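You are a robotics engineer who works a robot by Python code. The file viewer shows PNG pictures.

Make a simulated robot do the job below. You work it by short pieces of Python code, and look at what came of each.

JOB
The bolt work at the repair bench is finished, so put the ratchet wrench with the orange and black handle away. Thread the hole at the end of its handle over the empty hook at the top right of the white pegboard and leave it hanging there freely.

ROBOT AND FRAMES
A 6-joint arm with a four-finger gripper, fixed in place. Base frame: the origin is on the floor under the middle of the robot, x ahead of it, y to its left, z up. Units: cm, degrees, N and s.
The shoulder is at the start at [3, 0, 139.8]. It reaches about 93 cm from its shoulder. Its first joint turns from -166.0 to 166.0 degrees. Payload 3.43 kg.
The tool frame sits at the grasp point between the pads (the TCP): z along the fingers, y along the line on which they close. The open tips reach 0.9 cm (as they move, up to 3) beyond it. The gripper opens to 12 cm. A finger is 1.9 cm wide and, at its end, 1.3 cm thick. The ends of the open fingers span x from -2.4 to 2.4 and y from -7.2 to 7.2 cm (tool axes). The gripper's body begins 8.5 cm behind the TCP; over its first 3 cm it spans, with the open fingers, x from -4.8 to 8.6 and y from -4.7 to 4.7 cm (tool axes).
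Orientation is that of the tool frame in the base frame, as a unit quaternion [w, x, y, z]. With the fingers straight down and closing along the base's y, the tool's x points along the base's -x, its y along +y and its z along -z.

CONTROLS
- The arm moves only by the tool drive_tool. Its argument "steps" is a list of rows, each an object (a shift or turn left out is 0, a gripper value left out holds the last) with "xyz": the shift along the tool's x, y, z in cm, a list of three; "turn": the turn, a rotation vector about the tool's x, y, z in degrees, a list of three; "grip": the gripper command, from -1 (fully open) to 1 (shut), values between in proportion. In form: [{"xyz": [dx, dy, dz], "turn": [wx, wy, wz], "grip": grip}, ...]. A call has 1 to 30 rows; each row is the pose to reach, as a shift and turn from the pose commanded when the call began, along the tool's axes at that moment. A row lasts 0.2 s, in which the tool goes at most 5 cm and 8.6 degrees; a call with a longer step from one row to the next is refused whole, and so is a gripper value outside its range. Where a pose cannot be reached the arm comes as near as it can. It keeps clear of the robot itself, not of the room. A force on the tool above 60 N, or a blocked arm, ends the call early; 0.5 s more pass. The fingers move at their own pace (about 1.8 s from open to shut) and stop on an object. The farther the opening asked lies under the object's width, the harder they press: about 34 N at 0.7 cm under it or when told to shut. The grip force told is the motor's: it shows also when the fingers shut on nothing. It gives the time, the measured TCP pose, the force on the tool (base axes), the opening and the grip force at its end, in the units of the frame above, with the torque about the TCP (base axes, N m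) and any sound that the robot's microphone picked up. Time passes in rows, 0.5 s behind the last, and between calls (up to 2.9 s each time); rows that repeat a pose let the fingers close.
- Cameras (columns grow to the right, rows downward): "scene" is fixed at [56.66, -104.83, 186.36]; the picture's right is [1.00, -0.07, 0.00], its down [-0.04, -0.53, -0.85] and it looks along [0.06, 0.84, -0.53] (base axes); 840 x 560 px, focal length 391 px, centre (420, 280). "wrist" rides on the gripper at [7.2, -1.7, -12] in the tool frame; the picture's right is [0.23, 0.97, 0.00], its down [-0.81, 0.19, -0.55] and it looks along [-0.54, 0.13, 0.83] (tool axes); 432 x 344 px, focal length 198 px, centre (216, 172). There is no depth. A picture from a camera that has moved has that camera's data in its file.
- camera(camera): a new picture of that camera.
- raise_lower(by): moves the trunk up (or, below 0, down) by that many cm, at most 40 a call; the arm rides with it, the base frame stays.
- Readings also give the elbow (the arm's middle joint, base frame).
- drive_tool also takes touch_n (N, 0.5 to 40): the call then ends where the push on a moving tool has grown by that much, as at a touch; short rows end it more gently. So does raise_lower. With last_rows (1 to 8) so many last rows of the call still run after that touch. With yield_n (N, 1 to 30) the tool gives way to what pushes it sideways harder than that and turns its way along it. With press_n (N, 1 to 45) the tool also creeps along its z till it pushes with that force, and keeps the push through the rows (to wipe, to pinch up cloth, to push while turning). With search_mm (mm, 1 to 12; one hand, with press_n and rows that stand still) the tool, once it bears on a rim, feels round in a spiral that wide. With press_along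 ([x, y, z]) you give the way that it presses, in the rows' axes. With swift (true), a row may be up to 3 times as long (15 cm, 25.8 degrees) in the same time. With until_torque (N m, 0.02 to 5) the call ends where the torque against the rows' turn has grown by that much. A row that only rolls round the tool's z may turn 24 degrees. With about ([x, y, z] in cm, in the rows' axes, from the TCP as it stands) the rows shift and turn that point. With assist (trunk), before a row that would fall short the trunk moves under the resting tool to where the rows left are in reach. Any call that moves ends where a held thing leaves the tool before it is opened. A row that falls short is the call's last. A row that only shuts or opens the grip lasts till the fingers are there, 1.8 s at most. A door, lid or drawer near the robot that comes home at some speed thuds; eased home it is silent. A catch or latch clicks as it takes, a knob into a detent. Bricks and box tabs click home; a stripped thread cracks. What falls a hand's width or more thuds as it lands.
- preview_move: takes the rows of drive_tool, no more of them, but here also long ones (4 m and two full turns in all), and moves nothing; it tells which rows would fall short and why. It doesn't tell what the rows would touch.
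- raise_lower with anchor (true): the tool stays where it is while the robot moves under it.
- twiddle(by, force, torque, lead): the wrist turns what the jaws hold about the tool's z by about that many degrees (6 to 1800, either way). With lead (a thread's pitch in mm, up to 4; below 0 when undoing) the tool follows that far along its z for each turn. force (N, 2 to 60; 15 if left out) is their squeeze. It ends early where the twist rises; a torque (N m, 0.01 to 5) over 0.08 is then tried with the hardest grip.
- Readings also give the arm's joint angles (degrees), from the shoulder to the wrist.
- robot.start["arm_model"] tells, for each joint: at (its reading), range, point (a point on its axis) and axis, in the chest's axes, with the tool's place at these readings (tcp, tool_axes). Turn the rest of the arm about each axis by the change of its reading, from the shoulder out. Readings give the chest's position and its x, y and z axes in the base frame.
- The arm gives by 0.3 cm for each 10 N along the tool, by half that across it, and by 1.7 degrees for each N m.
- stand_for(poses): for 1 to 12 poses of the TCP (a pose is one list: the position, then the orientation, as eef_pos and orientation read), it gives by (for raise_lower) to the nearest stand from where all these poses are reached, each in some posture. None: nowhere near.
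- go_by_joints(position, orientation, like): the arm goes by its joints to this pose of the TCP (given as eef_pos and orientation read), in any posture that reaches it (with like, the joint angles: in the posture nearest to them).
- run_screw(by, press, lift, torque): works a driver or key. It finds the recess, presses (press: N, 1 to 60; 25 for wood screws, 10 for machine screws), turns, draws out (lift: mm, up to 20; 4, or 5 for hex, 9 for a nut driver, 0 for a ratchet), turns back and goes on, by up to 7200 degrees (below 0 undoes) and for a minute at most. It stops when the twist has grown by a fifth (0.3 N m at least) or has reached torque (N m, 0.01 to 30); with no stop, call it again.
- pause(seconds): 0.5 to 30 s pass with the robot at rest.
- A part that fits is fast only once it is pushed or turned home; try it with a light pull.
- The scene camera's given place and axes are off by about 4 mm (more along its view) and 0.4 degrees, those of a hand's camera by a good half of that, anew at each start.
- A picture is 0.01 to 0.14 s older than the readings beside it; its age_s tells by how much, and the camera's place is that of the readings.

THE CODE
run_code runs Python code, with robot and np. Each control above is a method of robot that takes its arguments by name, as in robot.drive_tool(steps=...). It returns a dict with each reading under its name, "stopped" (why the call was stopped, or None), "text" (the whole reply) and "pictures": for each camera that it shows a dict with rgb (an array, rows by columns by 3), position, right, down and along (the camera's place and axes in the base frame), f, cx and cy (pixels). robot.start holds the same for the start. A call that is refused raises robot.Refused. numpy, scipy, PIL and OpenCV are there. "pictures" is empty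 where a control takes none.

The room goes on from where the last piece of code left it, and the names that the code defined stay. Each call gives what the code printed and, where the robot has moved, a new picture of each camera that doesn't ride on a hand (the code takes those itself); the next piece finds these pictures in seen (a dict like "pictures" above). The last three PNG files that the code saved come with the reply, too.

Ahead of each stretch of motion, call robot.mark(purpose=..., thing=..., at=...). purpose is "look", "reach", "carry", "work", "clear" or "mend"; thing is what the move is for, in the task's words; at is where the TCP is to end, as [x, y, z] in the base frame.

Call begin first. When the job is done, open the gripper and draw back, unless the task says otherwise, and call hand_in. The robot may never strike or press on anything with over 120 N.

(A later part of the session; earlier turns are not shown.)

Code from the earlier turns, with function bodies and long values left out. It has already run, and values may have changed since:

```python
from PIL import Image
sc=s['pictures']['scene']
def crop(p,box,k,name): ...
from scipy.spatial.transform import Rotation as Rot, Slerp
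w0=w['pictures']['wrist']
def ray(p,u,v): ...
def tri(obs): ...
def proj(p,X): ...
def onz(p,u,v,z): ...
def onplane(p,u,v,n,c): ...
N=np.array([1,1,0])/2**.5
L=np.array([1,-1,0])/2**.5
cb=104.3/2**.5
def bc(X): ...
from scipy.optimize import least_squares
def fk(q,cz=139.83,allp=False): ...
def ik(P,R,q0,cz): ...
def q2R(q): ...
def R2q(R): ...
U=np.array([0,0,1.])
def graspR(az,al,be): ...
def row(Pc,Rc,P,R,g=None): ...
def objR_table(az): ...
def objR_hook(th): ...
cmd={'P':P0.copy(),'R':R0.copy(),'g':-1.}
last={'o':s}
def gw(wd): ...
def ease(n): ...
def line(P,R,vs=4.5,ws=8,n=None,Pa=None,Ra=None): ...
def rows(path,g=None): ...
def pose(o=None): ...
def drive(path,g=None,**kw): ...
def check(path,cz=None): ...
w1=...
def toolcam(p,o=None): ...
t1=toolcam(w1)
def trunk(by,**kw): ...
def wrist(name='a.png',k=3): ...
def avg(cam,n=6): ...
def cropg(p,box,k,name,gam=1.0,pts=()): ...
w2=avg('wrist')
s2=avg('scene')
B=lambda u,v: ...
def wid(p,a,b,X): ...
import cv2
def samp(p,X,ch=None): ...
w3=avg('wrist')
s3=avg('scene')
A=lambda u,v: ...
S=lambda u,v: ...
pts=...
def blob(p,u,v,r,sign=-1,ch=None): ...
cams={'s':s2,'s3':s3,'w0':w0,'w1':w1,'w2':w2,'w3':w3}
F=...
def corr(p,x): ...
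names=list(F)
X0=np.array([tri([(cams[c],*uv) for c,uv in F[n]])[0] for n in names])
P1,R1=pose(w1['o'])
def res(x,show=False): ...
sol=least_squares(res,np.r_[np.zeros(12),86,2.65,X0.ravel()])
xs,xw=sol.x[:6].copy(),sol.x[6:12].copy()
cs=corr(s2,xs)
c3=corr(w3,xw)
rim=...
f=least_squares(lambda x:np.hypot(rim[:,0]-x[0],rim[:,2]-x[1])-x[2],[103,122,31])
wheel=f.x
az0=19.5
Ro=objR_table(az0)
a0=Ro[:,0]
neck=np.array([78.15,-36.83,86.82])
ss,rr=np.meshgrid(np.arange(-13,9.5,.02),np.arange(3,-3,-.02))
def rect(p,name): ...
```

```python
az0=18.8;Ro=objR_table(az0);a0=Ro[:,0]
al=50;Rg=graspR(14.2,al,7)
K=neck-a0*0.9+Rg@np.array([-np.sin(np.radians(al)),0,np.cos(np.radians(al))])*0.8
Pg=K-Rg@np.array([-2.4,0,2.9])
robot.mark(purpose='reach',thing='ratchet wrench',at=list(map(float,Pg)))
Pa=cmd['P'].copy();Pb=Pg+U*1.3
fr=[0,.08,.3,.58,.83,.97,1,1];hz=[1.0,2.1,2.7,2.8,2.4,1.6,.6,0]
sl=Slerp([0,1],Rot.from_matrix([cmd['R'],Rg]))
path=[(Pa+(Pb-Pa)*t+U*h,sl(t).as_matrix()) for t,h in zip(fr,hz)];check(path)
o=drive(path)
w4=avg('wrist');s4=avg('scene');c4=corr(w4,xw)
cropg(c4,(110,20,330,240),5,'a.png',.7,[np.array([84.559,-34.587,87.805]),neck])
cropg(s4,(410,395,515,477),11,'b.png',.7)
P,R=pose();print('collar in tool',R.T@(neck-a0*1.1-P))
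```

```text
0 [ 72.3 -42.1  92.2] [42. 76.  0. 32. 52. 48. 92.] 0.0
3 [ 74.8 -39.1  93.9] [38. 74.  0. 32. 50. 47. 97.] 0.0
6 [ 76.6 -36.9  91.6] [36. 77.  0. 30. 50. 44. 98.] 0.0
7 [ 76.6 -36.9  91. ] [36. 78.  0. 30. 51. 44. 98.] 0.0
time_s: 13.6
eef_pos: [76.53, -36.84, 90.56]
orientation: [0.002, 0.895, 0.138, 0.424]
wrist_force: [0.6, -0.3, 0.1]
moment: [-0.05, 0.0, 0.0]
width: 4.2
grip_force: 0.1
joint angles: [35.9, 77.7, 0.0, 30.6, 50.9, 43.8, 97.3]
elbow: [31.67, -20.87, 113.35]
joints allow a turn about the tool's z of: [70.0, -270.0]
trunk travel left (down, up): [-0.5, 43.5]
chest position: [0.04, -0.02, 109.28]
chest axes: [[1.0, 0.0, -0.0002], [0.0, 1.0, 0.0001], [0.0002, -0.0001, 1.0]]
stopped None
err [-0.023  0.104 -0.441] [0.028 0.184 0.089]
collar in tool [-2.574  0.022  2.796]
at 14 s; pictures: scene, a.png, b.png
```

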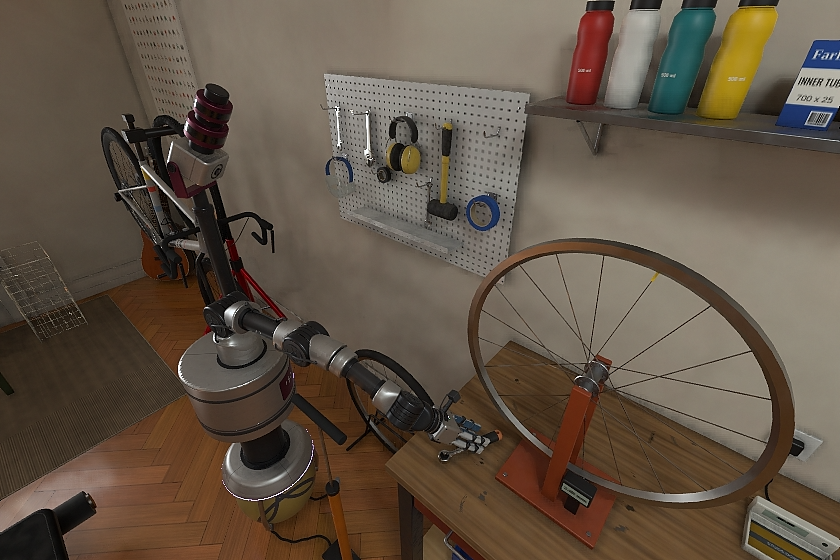

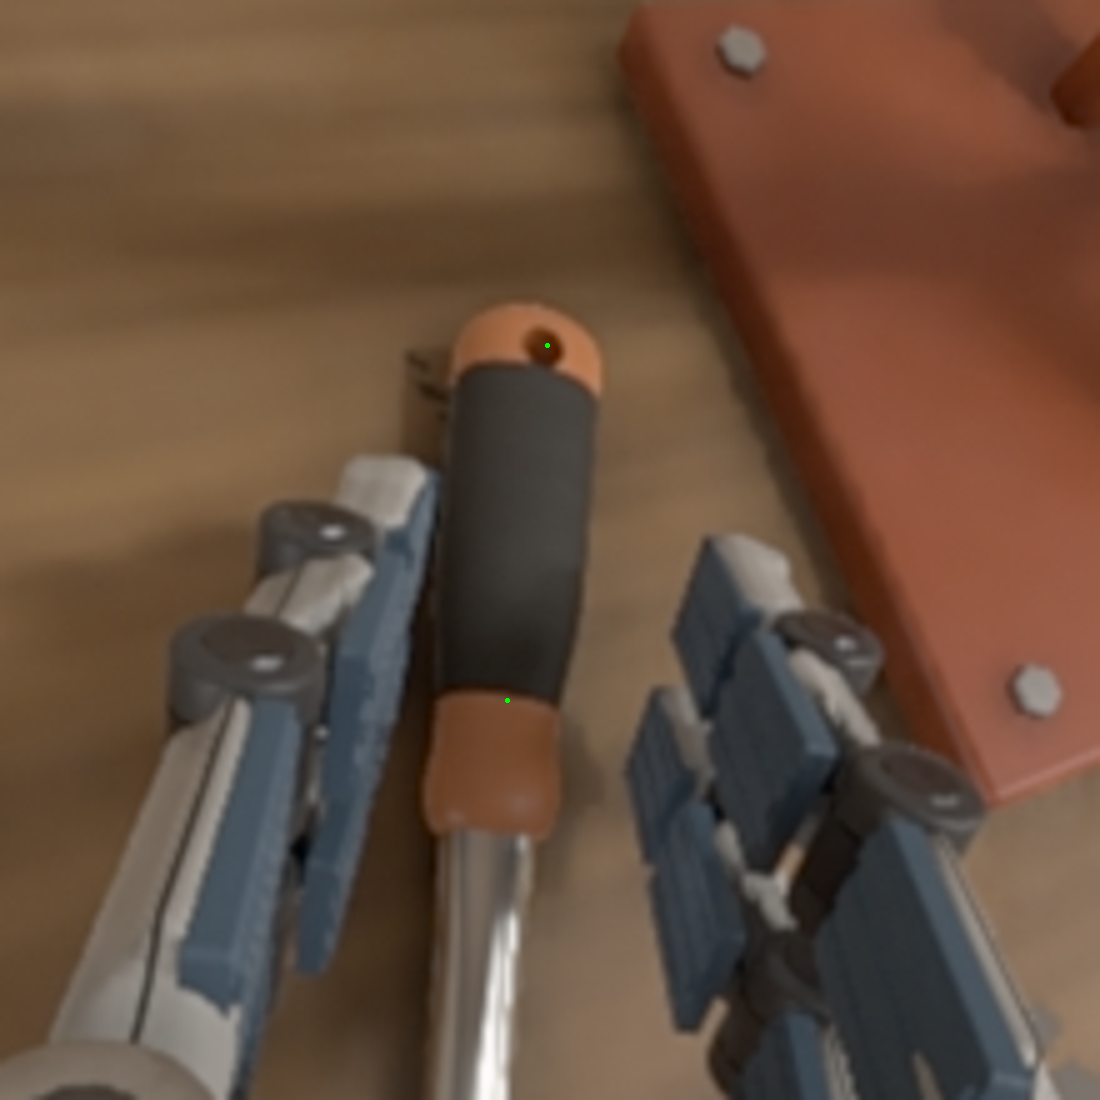

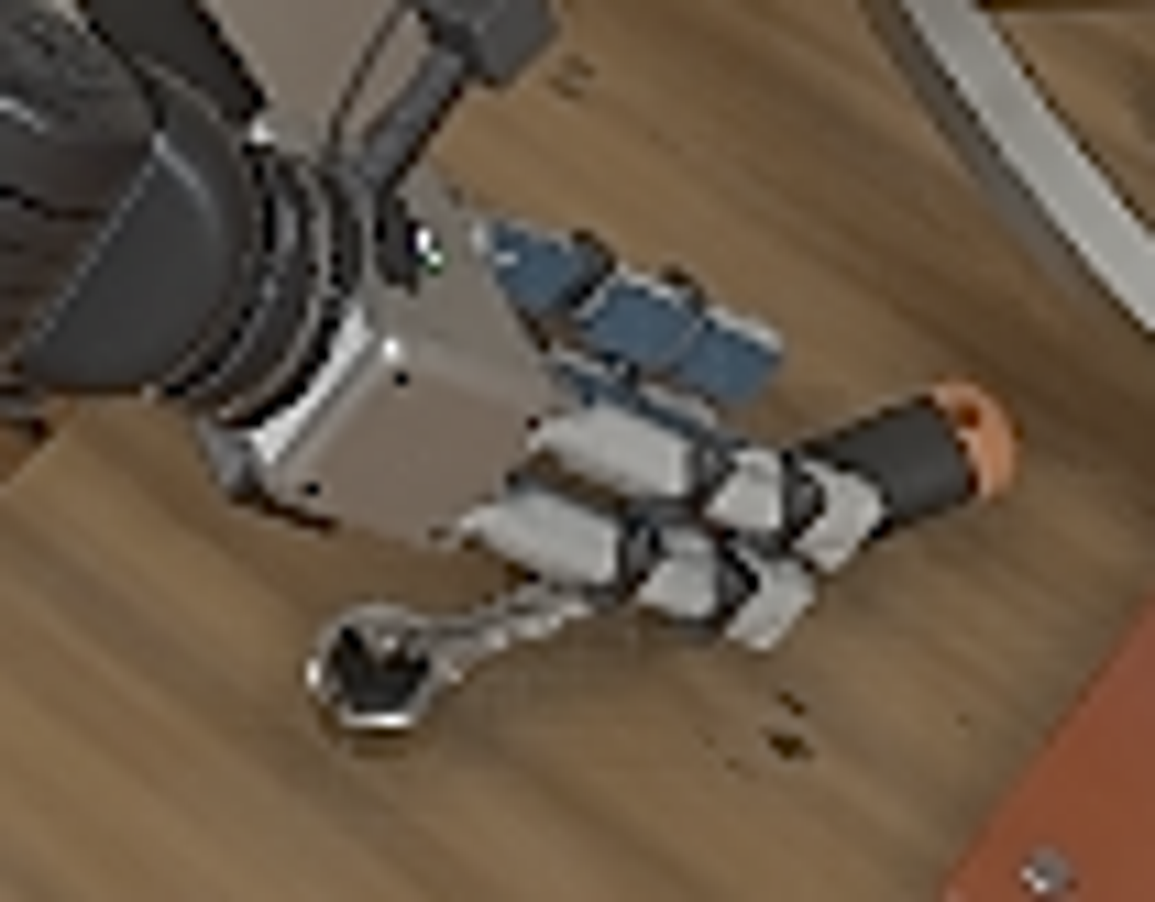

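```python
Pa=cmd['P'].copy()
path=[(Pa-U*h,Rg) for h in (.3,.55,.75,.9,1.02,1.14,1.26,1.38,1.5)]
o=drive(path,gw(3.5),touch_n=2.5)
P,R=pose();print('collar in tool',R.T@(neck-a0*1.1-P))
w5=avg('wrist');c5=corr(w5,xw)
cropg(c5,(110,20,330,240),5,'a.png',.7,[np.array([84.559,-34.587,87.805]),neck])
```

```text
time_s: 15.0
eef_pos: [76.46, -36.86, 89.92]
orientation: [0.002, 0.895, 0.138, 0.424]
wrist_force: [-0.2, -0.3, 0.9]
moment: [-0.02, 0.03, 0.01]
width: 3.47
grip_force: 0.0
joint angles: [36.0, 78.7, 0.0, 29.7, 51.0, 43.8, 97.1]
elbow: [31.51, -20.73, 112.71]
joints allow a turn about the tool's z of: [70.0, -270.0]
trunk travel left (down, up): [-0.4, 43.6]
chest position: [0.01, -0.01, 109.28]
chest axes: [[1.0, 0.0, 0.0001], [0.0, 1.0, 0.0], [-0.0001, 0.0, 1.0]]
stopped in row 4: the force on the tool changed by as much as was asked; the commanded pose now lies on the row's line, as far along as the tool got
stopped stopped in row 4: the force on the tool changed by as much as was asked; the commanded pose now lies on the row's line, as far along as the tool got
err [-0.093  0.084  0.419] [0.028 0.184 0.089]
collar in tool [-2.041  0.097  2.441]
at 15 s; pictures: scene, a.png
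```

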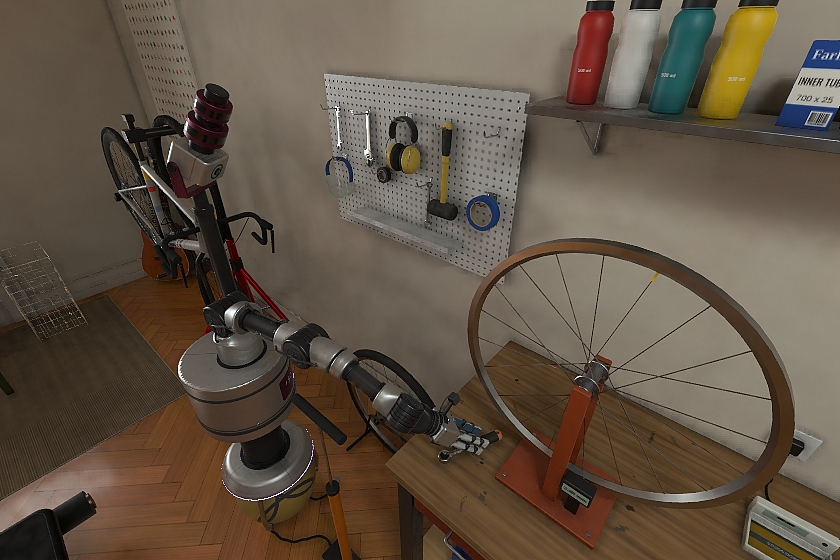

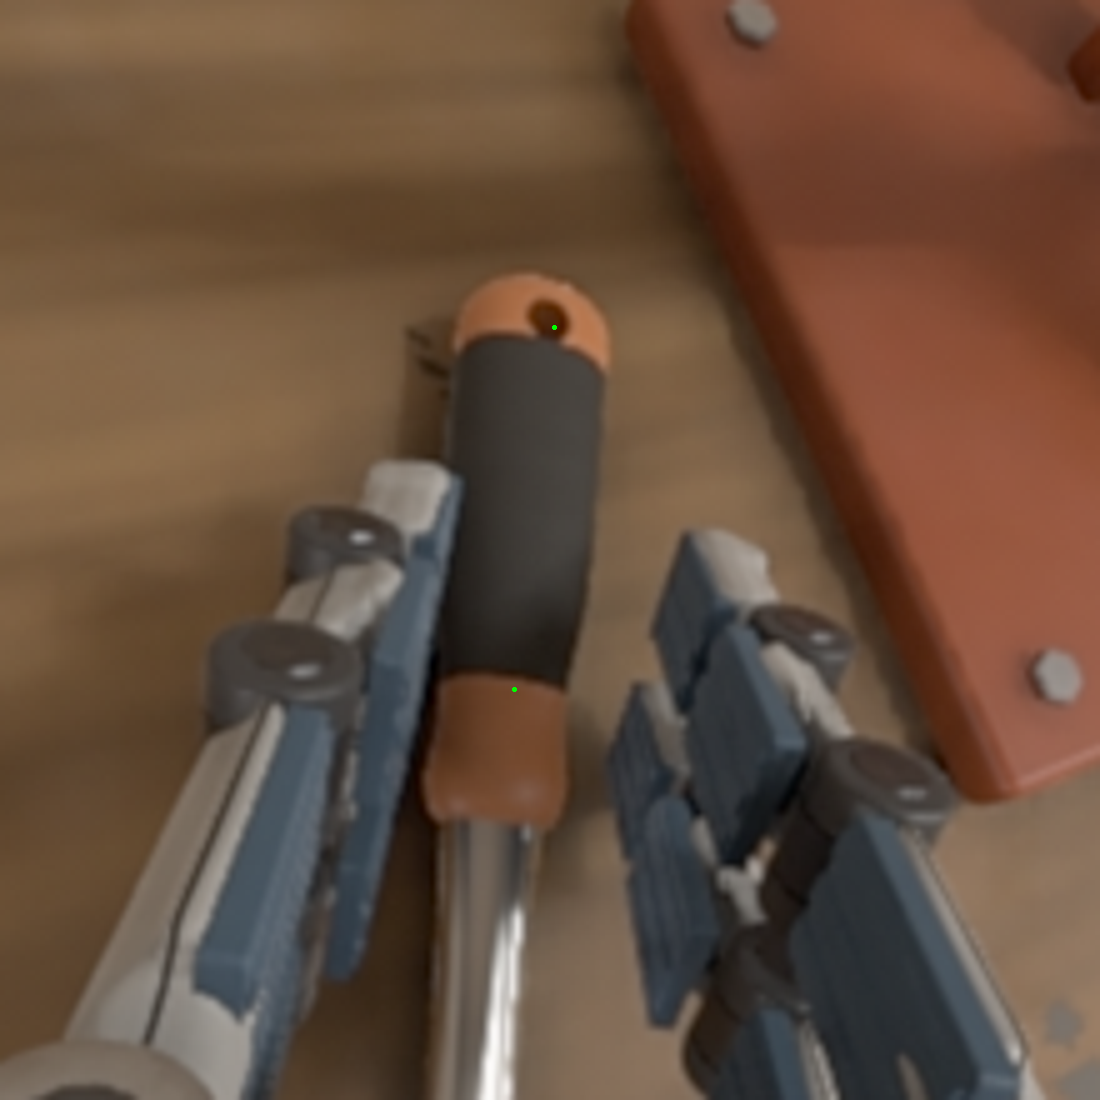

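```python
cmd['P']=np.array([Pa[0],Pa[1],89.92]);cmd['R']=Rg.copy()
o=drive([(cmd['P'],Rg)]*2,1.0)
w6=avg('wrist');c6=corr(w6,xw);s6=avg('scene')
cropg(c6,(110,20,330,240),5,'a.png',.7,[np.array([84.559,-34.587,87.805]),neck])
cropg(s6,(410,395,515,477),11,'b.png',.7)
```

```text
time_s: 16.2
eef_pos: [76.44, -36.87, 89.94]
orientation: [0.002, 0.895, 0.14, 0.423]
wrist_force: [1.2, -0.8, 0.3]
mean force: [0.18, -0.29, 0.32]
moment: [-0.06, 0.01, 0.11]
width: 2.33
grip_force: 34.0
joint angles: [36.1, 78.8, 0.0, 29.4, 50.8, 44.1, 97.1]
elbow: [31.51, -20.73, 112.71]
joints allow a turn about the tool's z of: [70.0, -270.0]
trunk travel left (down, up): [-0.4, 43.6]
chest position: [0.02, -0.02, 109.28]
chest axes: [[1.0, 0.0, 0.0], [0.0, 1.0, 0.0001], [0.0, -0.0001, 1.0]]
stopped None
err [-0.113  0.074  0.02 ] [-0.086  0.287  0.294]
at 16 s; pictures: scene, a.png, b.png
```

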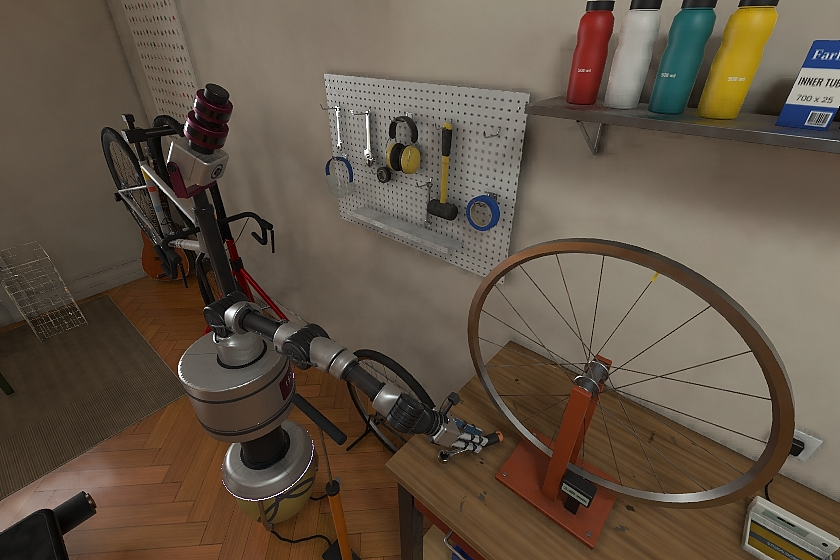

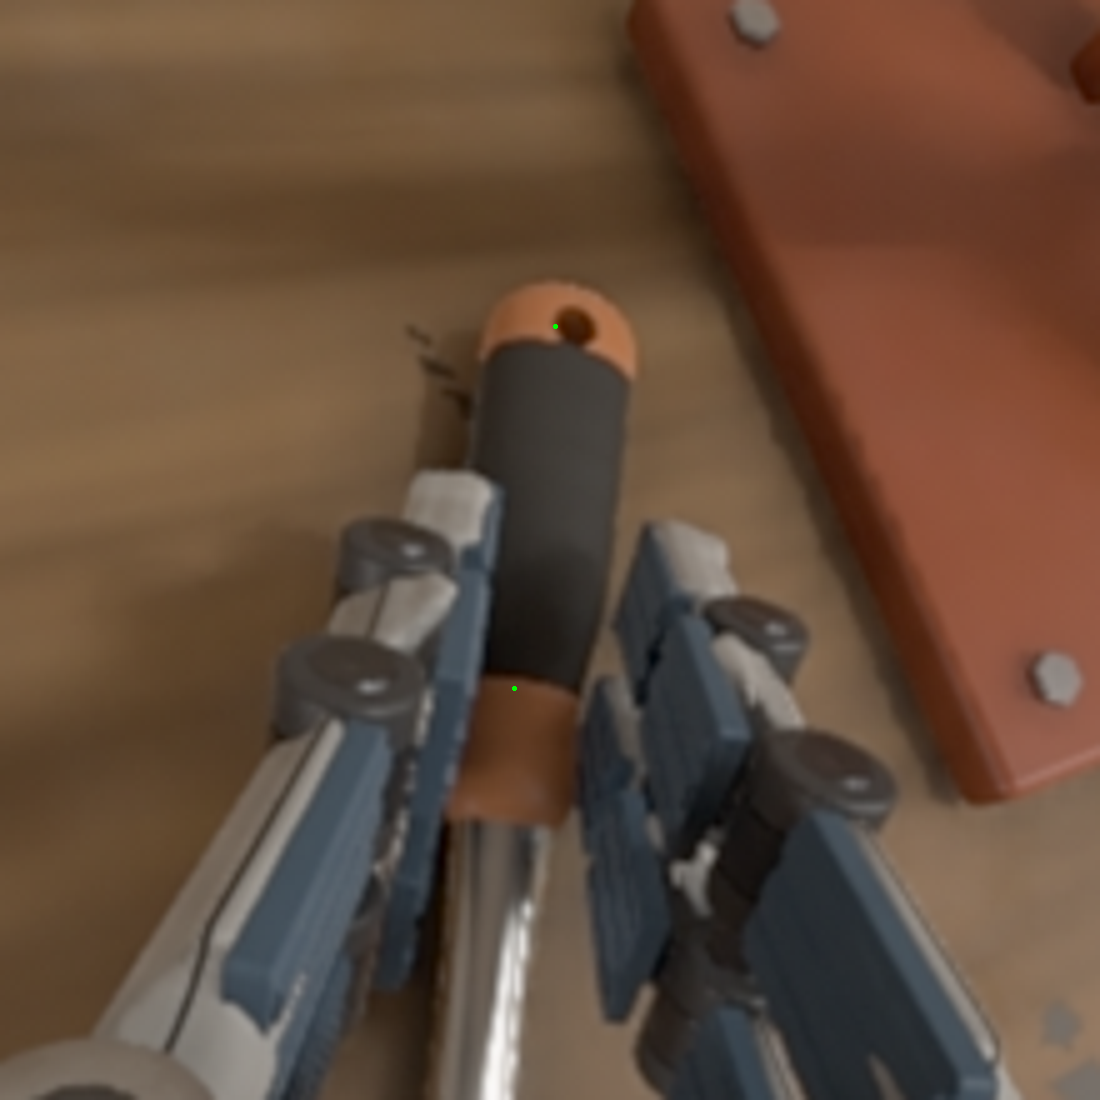

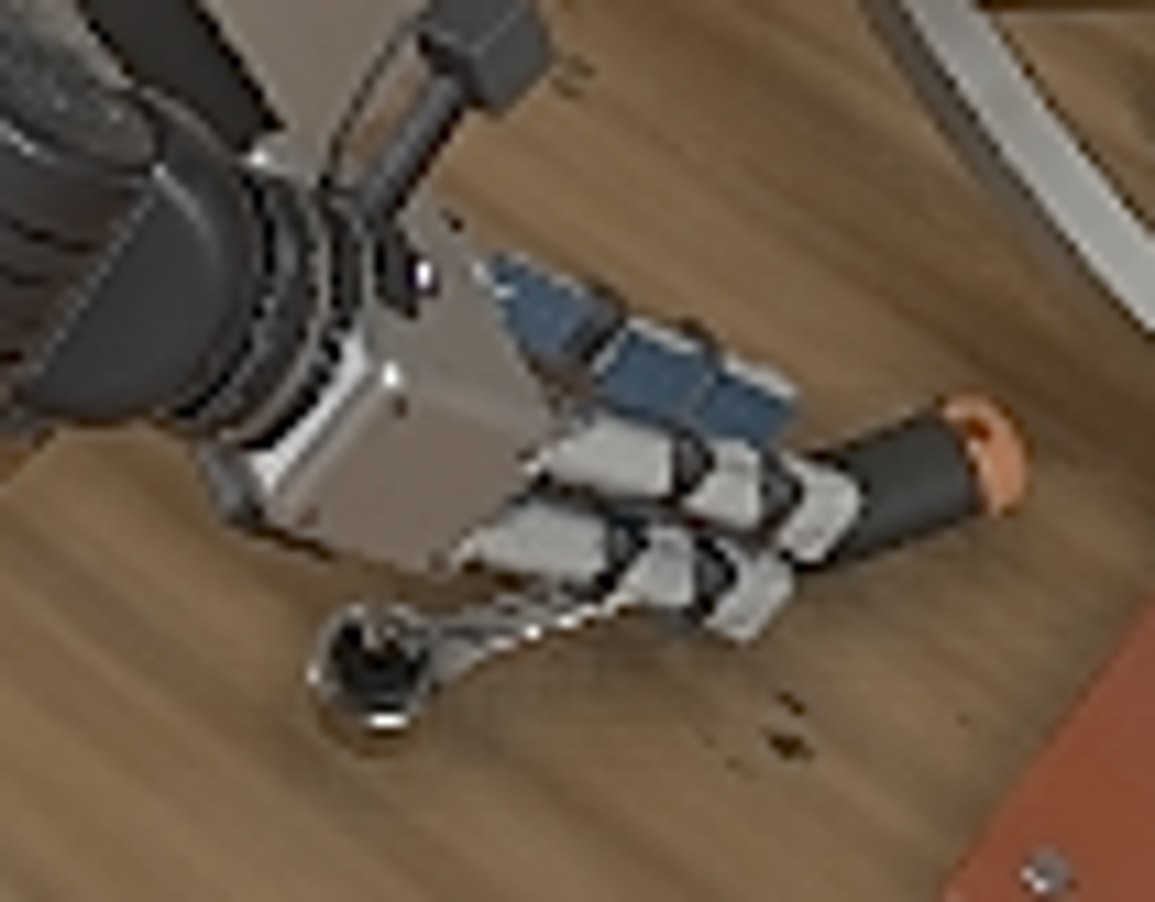

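```python
def cbx(l,d,z): return L*l+N*(cb-d)+U*z
robot.mark(purpose='carry',thing='ratchet wrench',at=[76.,3.,163.])
Pa=cmd['P'].copy()
path=[(Pa+U*h+(-L*5-N*8.5)*t,Rg) for t,h in [(0,.4),(.03,1.1),(.12,1.9),(.28,2.6),(.48,3.2),(.68,3.7),(.85,4.1),(.96,4.4),(1,4.5)]]
o=drive(path)
w7=avg('wrist');c7=corr(w7,xw);s7=avg('scene')
cropg(c7,(110,20,330,240),5,'a.png',.7)
cropg(s7,(385,395,490,477),11,'b.png',.7)
print(blob(w6,225,85.3,5.,-1,0),blob(w7,225,85.3,5.,-1,0))
```

```text
time_s: 18.3
eef_pos: [66.95, -39.26, 94.49]
orientation: [0.001, 0.894, 0.138, 0.426]
wrist_force: [0.2, 0.8, -2.6]
moment: [0.03, -0.09, -0.01]
width: 2.24
grip_force: 34.0
joint angles: [43.1, 58.5, 0.0, 63.5, 64.5, 42.0, 74.9]
elbow: [26.38, -21.94, 124.59]
joints allow a turn about the tool's z of: [90.0, -240.0]
trunk travel left (down, up): [-0.4, 43.6]
chest position: [0.02, -0.02, 109.28]
chest axes: [[1.0, 0.0, 0.0], [0.0, 1.0, 0.0001], [0.0, -0.0001, 1.0]]
stopped None
err [-0.057  0.159  0.07 ] [ 0.161 -0.054  0.154]
(np.float64(224.66051400400502), np.float64(87.23298551557548)) (np.float64(225.77221350078491), np.float64(86.38634222919936))
at 18 s; pictures: scene, a.png, b.png
```

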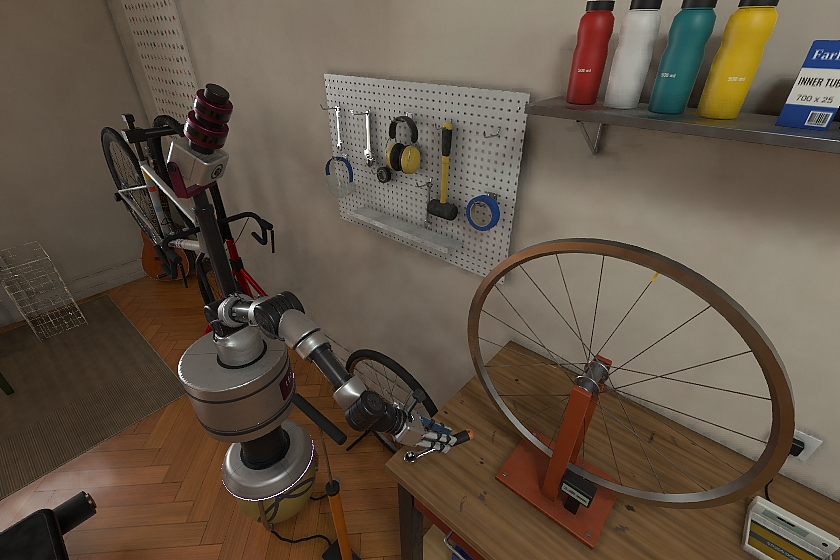

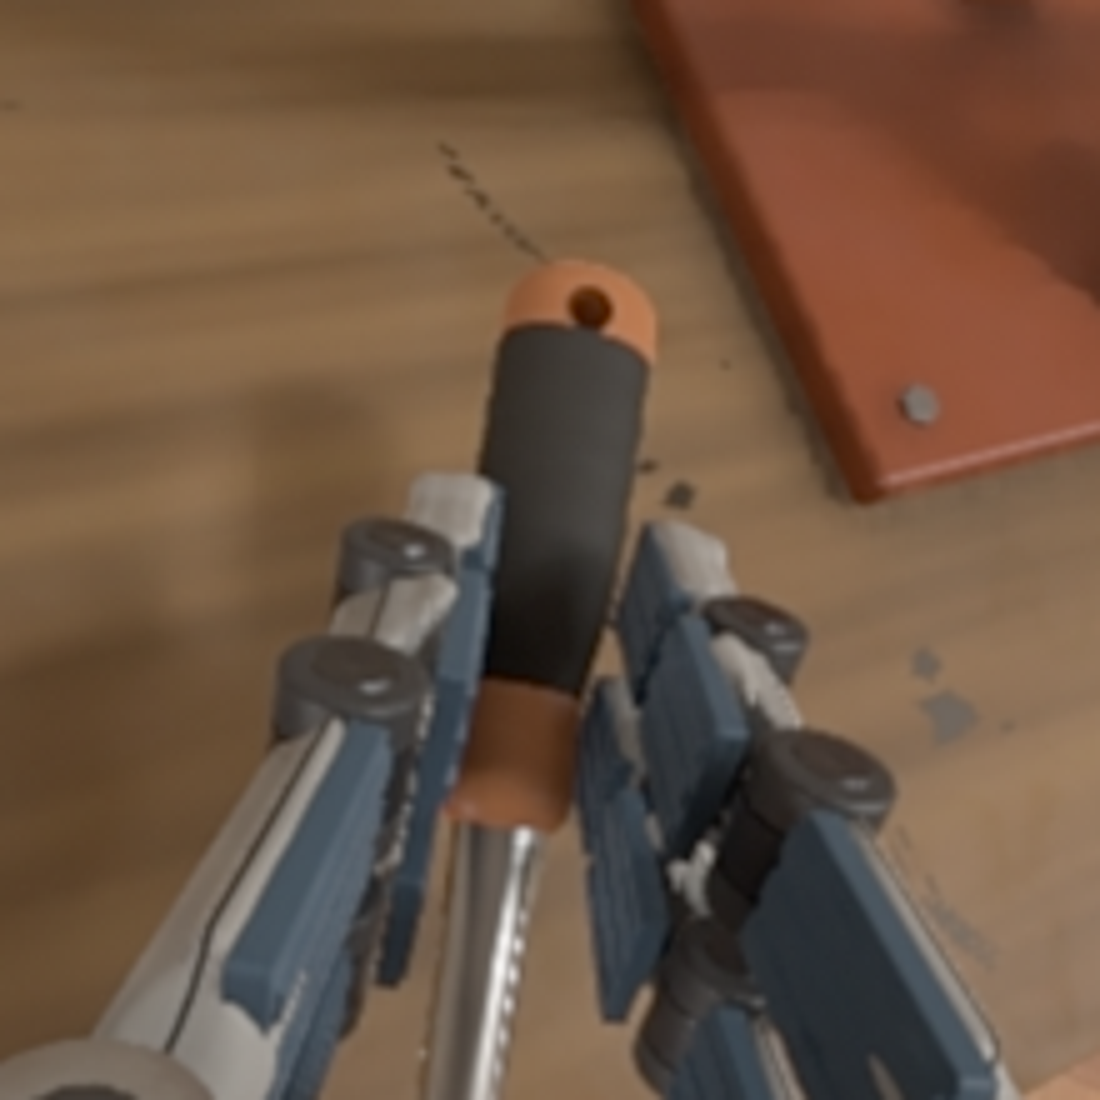

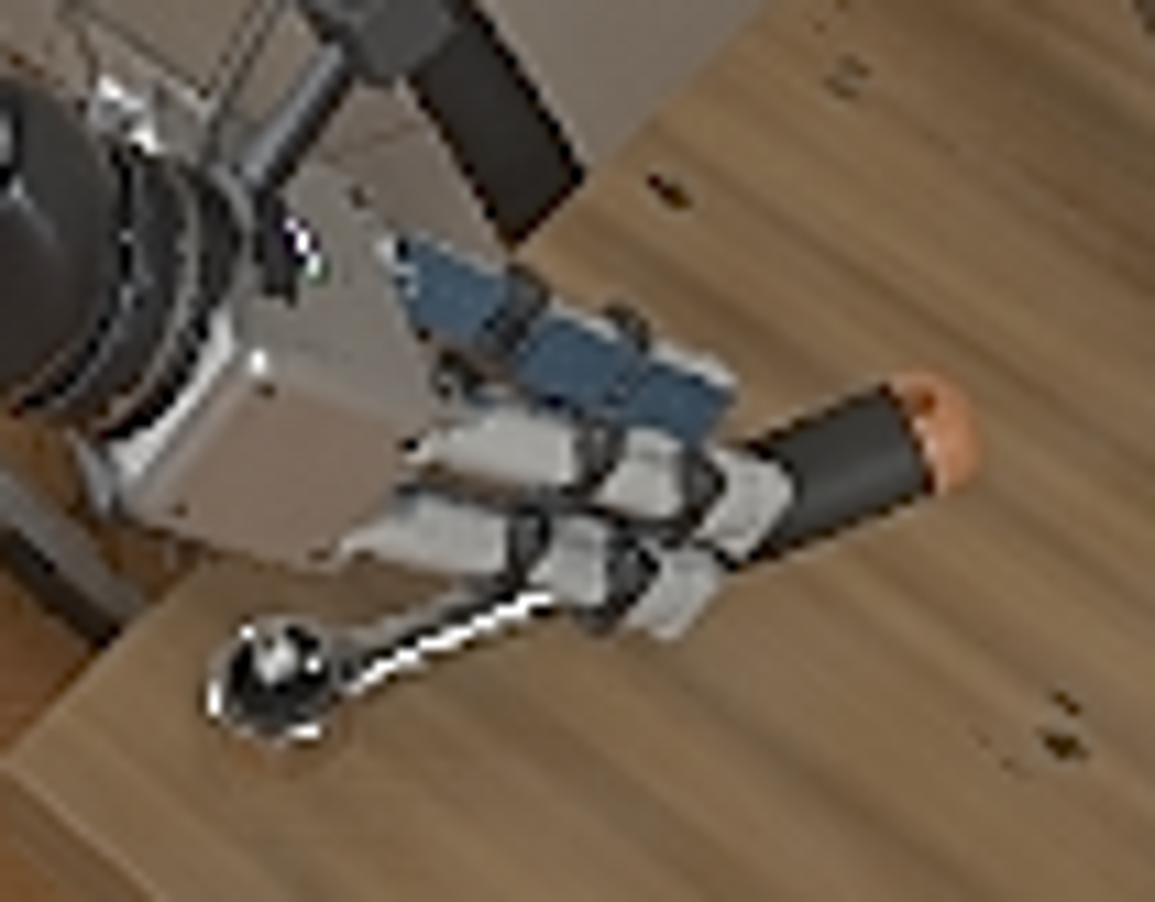

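```python
def track(pa,pb,box,mask=None):
    def feat(p):
        g=np.asarray(p['rgb'],np.float32);return g[...,0]
    a,b=feat(pa),feat(pb);t=a[box[1]:box[3],box[0]:box[2]]
    m=cv2.matchTemplate(b[box[1]-20:box[3]+20,box[0]-20:box[2]+20],t,cv2.TM_CCOEFF_NORMED);_,v,_,l=cv2.minMaxLoc(m)
    W=np.float32([[1,0,box[0]-20+l[0]],[0,1,box[1]-20+l[1]]])
    cc,W=cv2.findTransformECC(t,b,W,cv2.MOTION_TRANSLATION,(3,50,1e-5),None,1)
    return np.array([W[0,2]-box[0],W[1,2]-box[1]]),round(cc,3)
hb=(220,75,236,89)
o=robot.pause(seconds=1.5);last['o']=o;print(o['text'])
w8=avg('wrist');print(track(w7,w6,hb),track(w7,w8,hb))
```

```text
time_s: 19.8
eef_pos: [66.98, -39.32, 94.47]
orientation: [0.001, 0.894, 0.138, 0.425]
wrist_force: [-0.7, -0.6, -2.9]
mean force: [0.02, -0.01, -2.43]
moment: [0.0, -0.02, -0.01]
width: 2.24
grip_force: 33.5
joint angles: [43.0, 58.6, 0.0, 63.4, 64.4, 41.9, 75.0]
elbow: [26.36, -21.66, 124.81]
trunk travel left (down, up): [-0.4, 43.6]
chest position: [0.04, -0.02, 109.28]
chest axes: [[1.0, 0.0, -0.0002], [0.0, 1.0, 0.0001], [0.0002, -0.0001, 1.0]]
(array([-3.112,  3.846], dtype=float32), 0.966) (array([ 0.072, -0.006], dtype=float32), 0.999)
at 20 s; pictures: scene
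```

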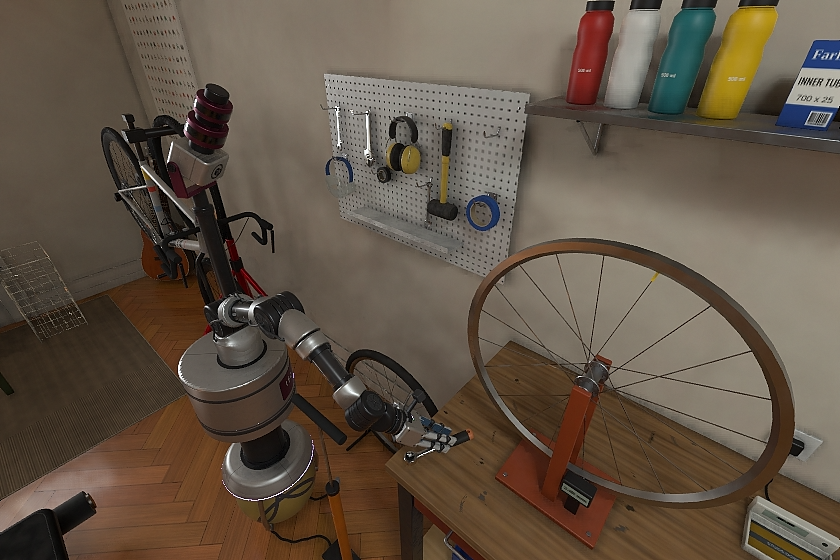

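```python
A=lambda u,v:(110+u/5,20+v/5);S7=lambda u,v:(385+u/11,395+v/11);S6=lambda u,v:(410+u/11,395+v/11)
cs7=corr(s7,xs)
for nm,cw,csx,oo,hw,hs,ds,mw,ms in [('6',c6,corr(s6,xs),w6['o'],A(575,326),S6(978,428),S6(375,662),A(555,368),S6(965,462)),('7',c7,cs7,w7['o'],A(591,307),S7(926,402),S7(277,672),A(575,351),S7(912,440))]:
    P,R=pose(oo);Hh,e=tri([(cw,*hw),(csx,*hs)]);Mm,e2=tri([(cw,*mw),(csx,*ms)])
    o_,d_=ray(csx,*ds);D=onplane(csx,*ds,R[:,1],R[:,1]@P+(0.3 if nm=='6' else 0.1))
    print(nm,Hh,e,R.T@(Hh-P),R.T@(Mm-P),'disc',D,R.T@(D-P),np.linalg.norm(D-Hh),np.degrees(np.arctan2((Hh-D)[2],np.linalg.norm((Hh-D)[:2]))))
print('end',bc(Hh))
X=onplane(cs,568,95,N,cb+1.5);print('shelf back',bc(X),'front',bc(onplane(cs,525,105,L,X@L)))
o=trunk(35)
w9=avg('wrist');print(track(w7,w9,hb));crop(w9,(0,0,432,344),2,'a.png')
```

```text
6 [ 84.76  -34.894  87.871] [0.01, 0.01] [ 3.947 -0.079  7.862] [ 2.926 -0.191  8.467] disc [ 68.159 -39.728  86.796] [-8.092  0.3   -4.588] 17.323456243415272 3.555964118769486
7 [ 75.149 -37.457  93.272] [0.09, 0.09] [4.429 0.137 7.234] [3.442 0.136 7.683] disc [ 58.623 -41.949  90.815] [-8.452  0.1   -4.317] 17.30162598993966 8.163415782280687
end [79.625 47.099 93.272]
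shelf back [ 70.443  -1.5   172.609] front [ 70.443  21.74  172.797]
time_s: 24.5
eef_pos: [66.9, -39.27, 129.51]
orientation: [0.001, 0.895, 0.138, 0.424]
wrist_force: [0.0, -0.3, -3.5]
moment: [0.03, -0.08, -0.03]
width: 2.24
grip_force: 33.6
joint angles: [43.1, 58.5, 0.0, 63.5, 64.4, 41.9, 74.9]
elbow: [26.54, -22.15, 159.61]
trunk travel left (down, up): [-35.4, 8.6]
chest position: [0.01, -0.05, 144.22]
chest axes: [[1.0, 0.0, -0.0002], [0.0, 1.0, 0.0001], [0.0002, -0.0001, 1.0]]
(array([ 0.206, -0.163], dtype=float32), 0.996)
at 25 s; pictures: scene, a.png
```

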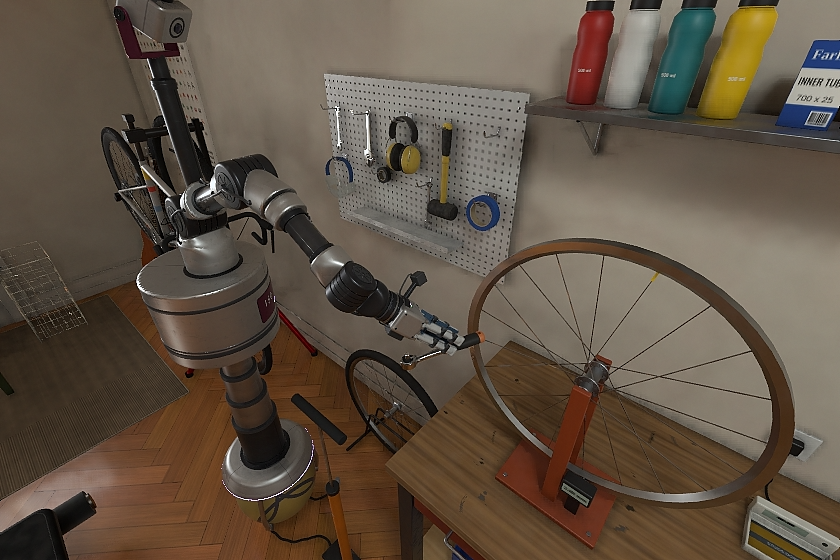

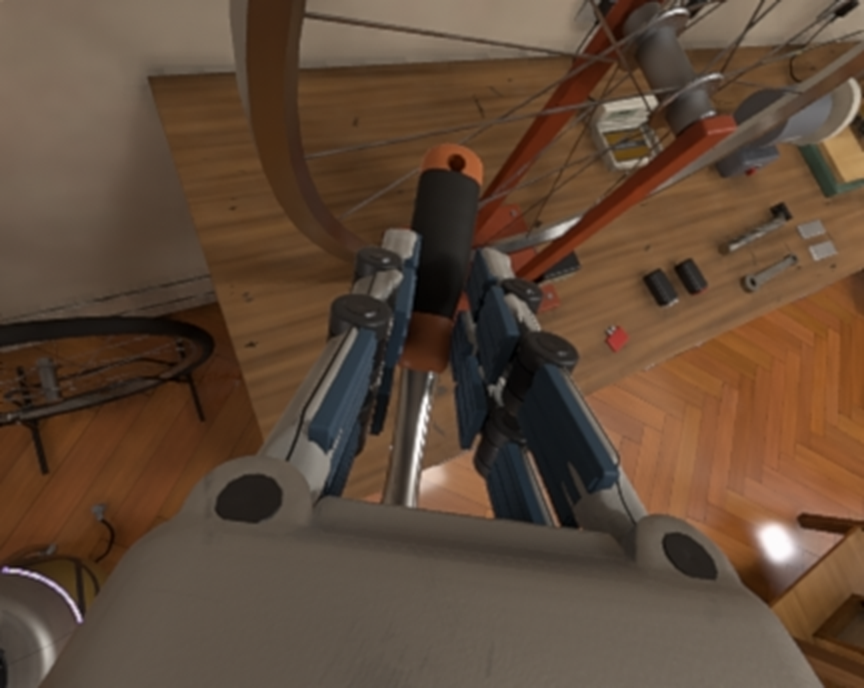

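```python
P7,R7=pose(w7['o'])
Rto=R7.T@objR_table(15.3)@Rot.from_rotvec([0,-np.radians(5.5),0]).as_matrix()  # object axes in tool
Ht=np.array([4.43,.14,7.23]);print(Rto)
def toolpose(Hw,th,pt=None):
    R=objR_hook(th)@Rto.T;return Hw-R@(Ht if pt is None else pt),R
tcam=corr(toolcam(w7,w7['o']),xw)
def camat(P,R):
    q=dict(tcam);q['position']=P+R@tcam['position']
    for k in('right','down','along'):q[k]=R@tcam[k]
    return q
P1_,R1_=toolpose(cbx(57,17,162.5),58)
print(P1_,[proj(camat(P1_,R1_),cbx(*k)) for k in [(52,8,162.7),(52,7,161),(52,0,160.6),(52,0,162.6),(36.7,8,162.7)]])
Pa,Ra=cmd['P'].copy(),cmd['R'].copy();Ha=Pa+Ra@Ht;Hb=P1_+R1_@Ht;Hc=cbx(61,51,150)
sl=Slerp([0,1],Rot.from_matrix([Ra,R1_]));path=[]
for t in ease(22):
    Hh=(1-t)**2*Ha+2*t*(1-t)*Hc+t*t*Hb;R=sl(min(t,1)).as_matrix();path.append((Hh-R@Ht,R))
def wheeld(X):
    l,d,z=bc(X);return np.hypot(max(0,np.hypot(l-wheel[0],z-wheel[1])-wheel[2]),d-39.3)
print('wheel clearance',min(wheeld(p+r@k) for p,r in path for k in [Ht+Rto[:,0]*1.2,np.array([-9.5,0,-5]),np.array([0,5,-10]),np.array([9,0,-12]),np.array([0,6,-25])]))
check(path);pv=robot.preview_move(steps=rows(path));print(pv['text'])
```

```text
[[ 0.713  0.081  0.696]
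 [-0.005 -0.993  0.12 ]
 [ 0.701 -0.089 -0.707]]
[ 74.445  -5.561 159.847] [array([182.577,  29.131]), array([180.596,  42.982]), array([185.094,  30.977]), array([188.086,  14.612]), array([ 19.013, -33.64 ])]
wheel clearance 6.885561863455646
0 [ 66.8 -39.3 129.6] [43. 58.  0. 64. 65. 42. 74.] 0.0
3 [ 64.5 -37.8 132.8] [45. 52.  0. 72. 69. 45. 69.] 0.0
6 [ 61.5 -34.  139. ] [46. 43.  0. 81. 72. 52. 64.] 0.0
9 [ 60.7 -28.8 145.1] [45. 35.  0. 87. 74. 58. 62.] 0.0
12 [ 62.5 -22.5 150.5] [40. 31.  0. 88. 77. 61. 64.] 0.0
15 [ 66.8 -15.  155.3] [32. 31.  0. 83. 81. 62. 67.] 0.0
18 [ 72.2  -8.1 158.8] [24. 35.  0. 73. 83. 60. 72.] 0.0
21 [ 74.4  -5.6 159.8] [22. 37.  0. 67. 83. 59. 75.] 0.0
every row is in reach
at 25 s; pictures: scene
```

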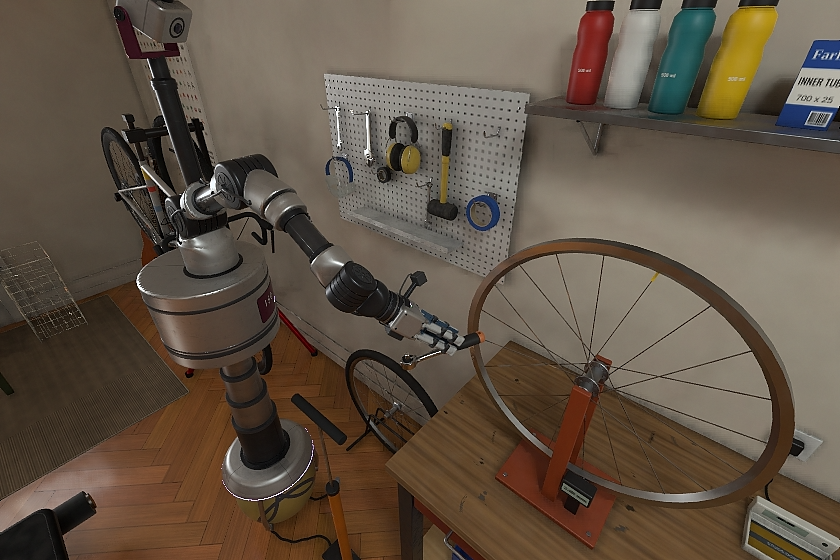

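```python
P1_,R1_=toolpose(cbx(57,15.5,165),54)
print(P1_,[proj(camat(P1_,R1_),cbx(*k)) for k in [(52,8,162.7),(52,7,161),(52,0,160.6),(52,0,162.6),(36.7,8,162.7)]])
Hb=P1_+R1_@Ht;Hc=cbx(58,54,153)
sl=Slerp([0,1],Rot.from_matrix([Ra,R1_]));path=[]
for t in ease(26):
    Hh=(1-t)**2*Ha+2*t*(1-t)*Hc+t*t*Hb;R=sl(min(t,1)).as_matrix();path.append((Hh-R@Ht,R))
print('wheel clearance',min(wheeld(p+r@k) for p,r in path for k in [Ht+Rto[:,0]*1.2,np.array([-9.5,0,-5]),np.array([0,5,-10]),np.array([9,0,-12]),np.array([0,6,-25])]))
sE=avg('scene',16)
pv=robot.preview_move(steps=rows(path));print(pv['text'])
if 'every row' in pv['text']:
    robot.mark(purpose='carry',thing='ratchet wrench',at=list(map(float,P1_)))
    o=drive(path)
    wa=avg('wrist',10);sa=avg('scene',10);print(track(w7,wa,hb))
    crop(wa,(0,0,432,344),3,'a.png');cropg(sa,(440,90,530,180),12,'b.png',.8)
```

```text
[ 75.65   -4.356 161.792] [array([176.029,  62.502]), array([174.409,  74.21 ]), array([179.148,  60.87 ]), array([181.803,  46.432]), array([19.763,  9.55 ])]
wheel clearance 6.904999176258052
every row is in reach
time_s: 30.2
eef_pos: [75.61, -4.41, 161.98]
orientation: [-0.19, 0.706, 0.29, 0.617]
wrist_force: [-0.3, 0.0, -2.7]
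moment: [0.03, 0.02, 0.04]
width: 2.24
grip_force: 34.1
joint angles: [20.2, 38.0, 0.0, 64.9, 86.7, 58.6, 75.3]
elbow: [26.15, -8.42, 170.02]
joints allow a turn about the tool's z of: [90.0, -240.0]
trunk travel left (down, up): [-35.4, 8.6]
chest position: [-0.0, -0.05, 144.23]
chest axes: [[1.0, 0.0, -0.0001], [0.0, 1.0, 0.0001], [0.0001, -0.0001, 1.0]]
stopped None
err [-0.04  -0.054  0.188] [-0.     0.427 -0.402]
(array([ 0.339, -0.092], dtype=float32), 0.984)
at 30 s; pictures: scene, a.png, b.png
```

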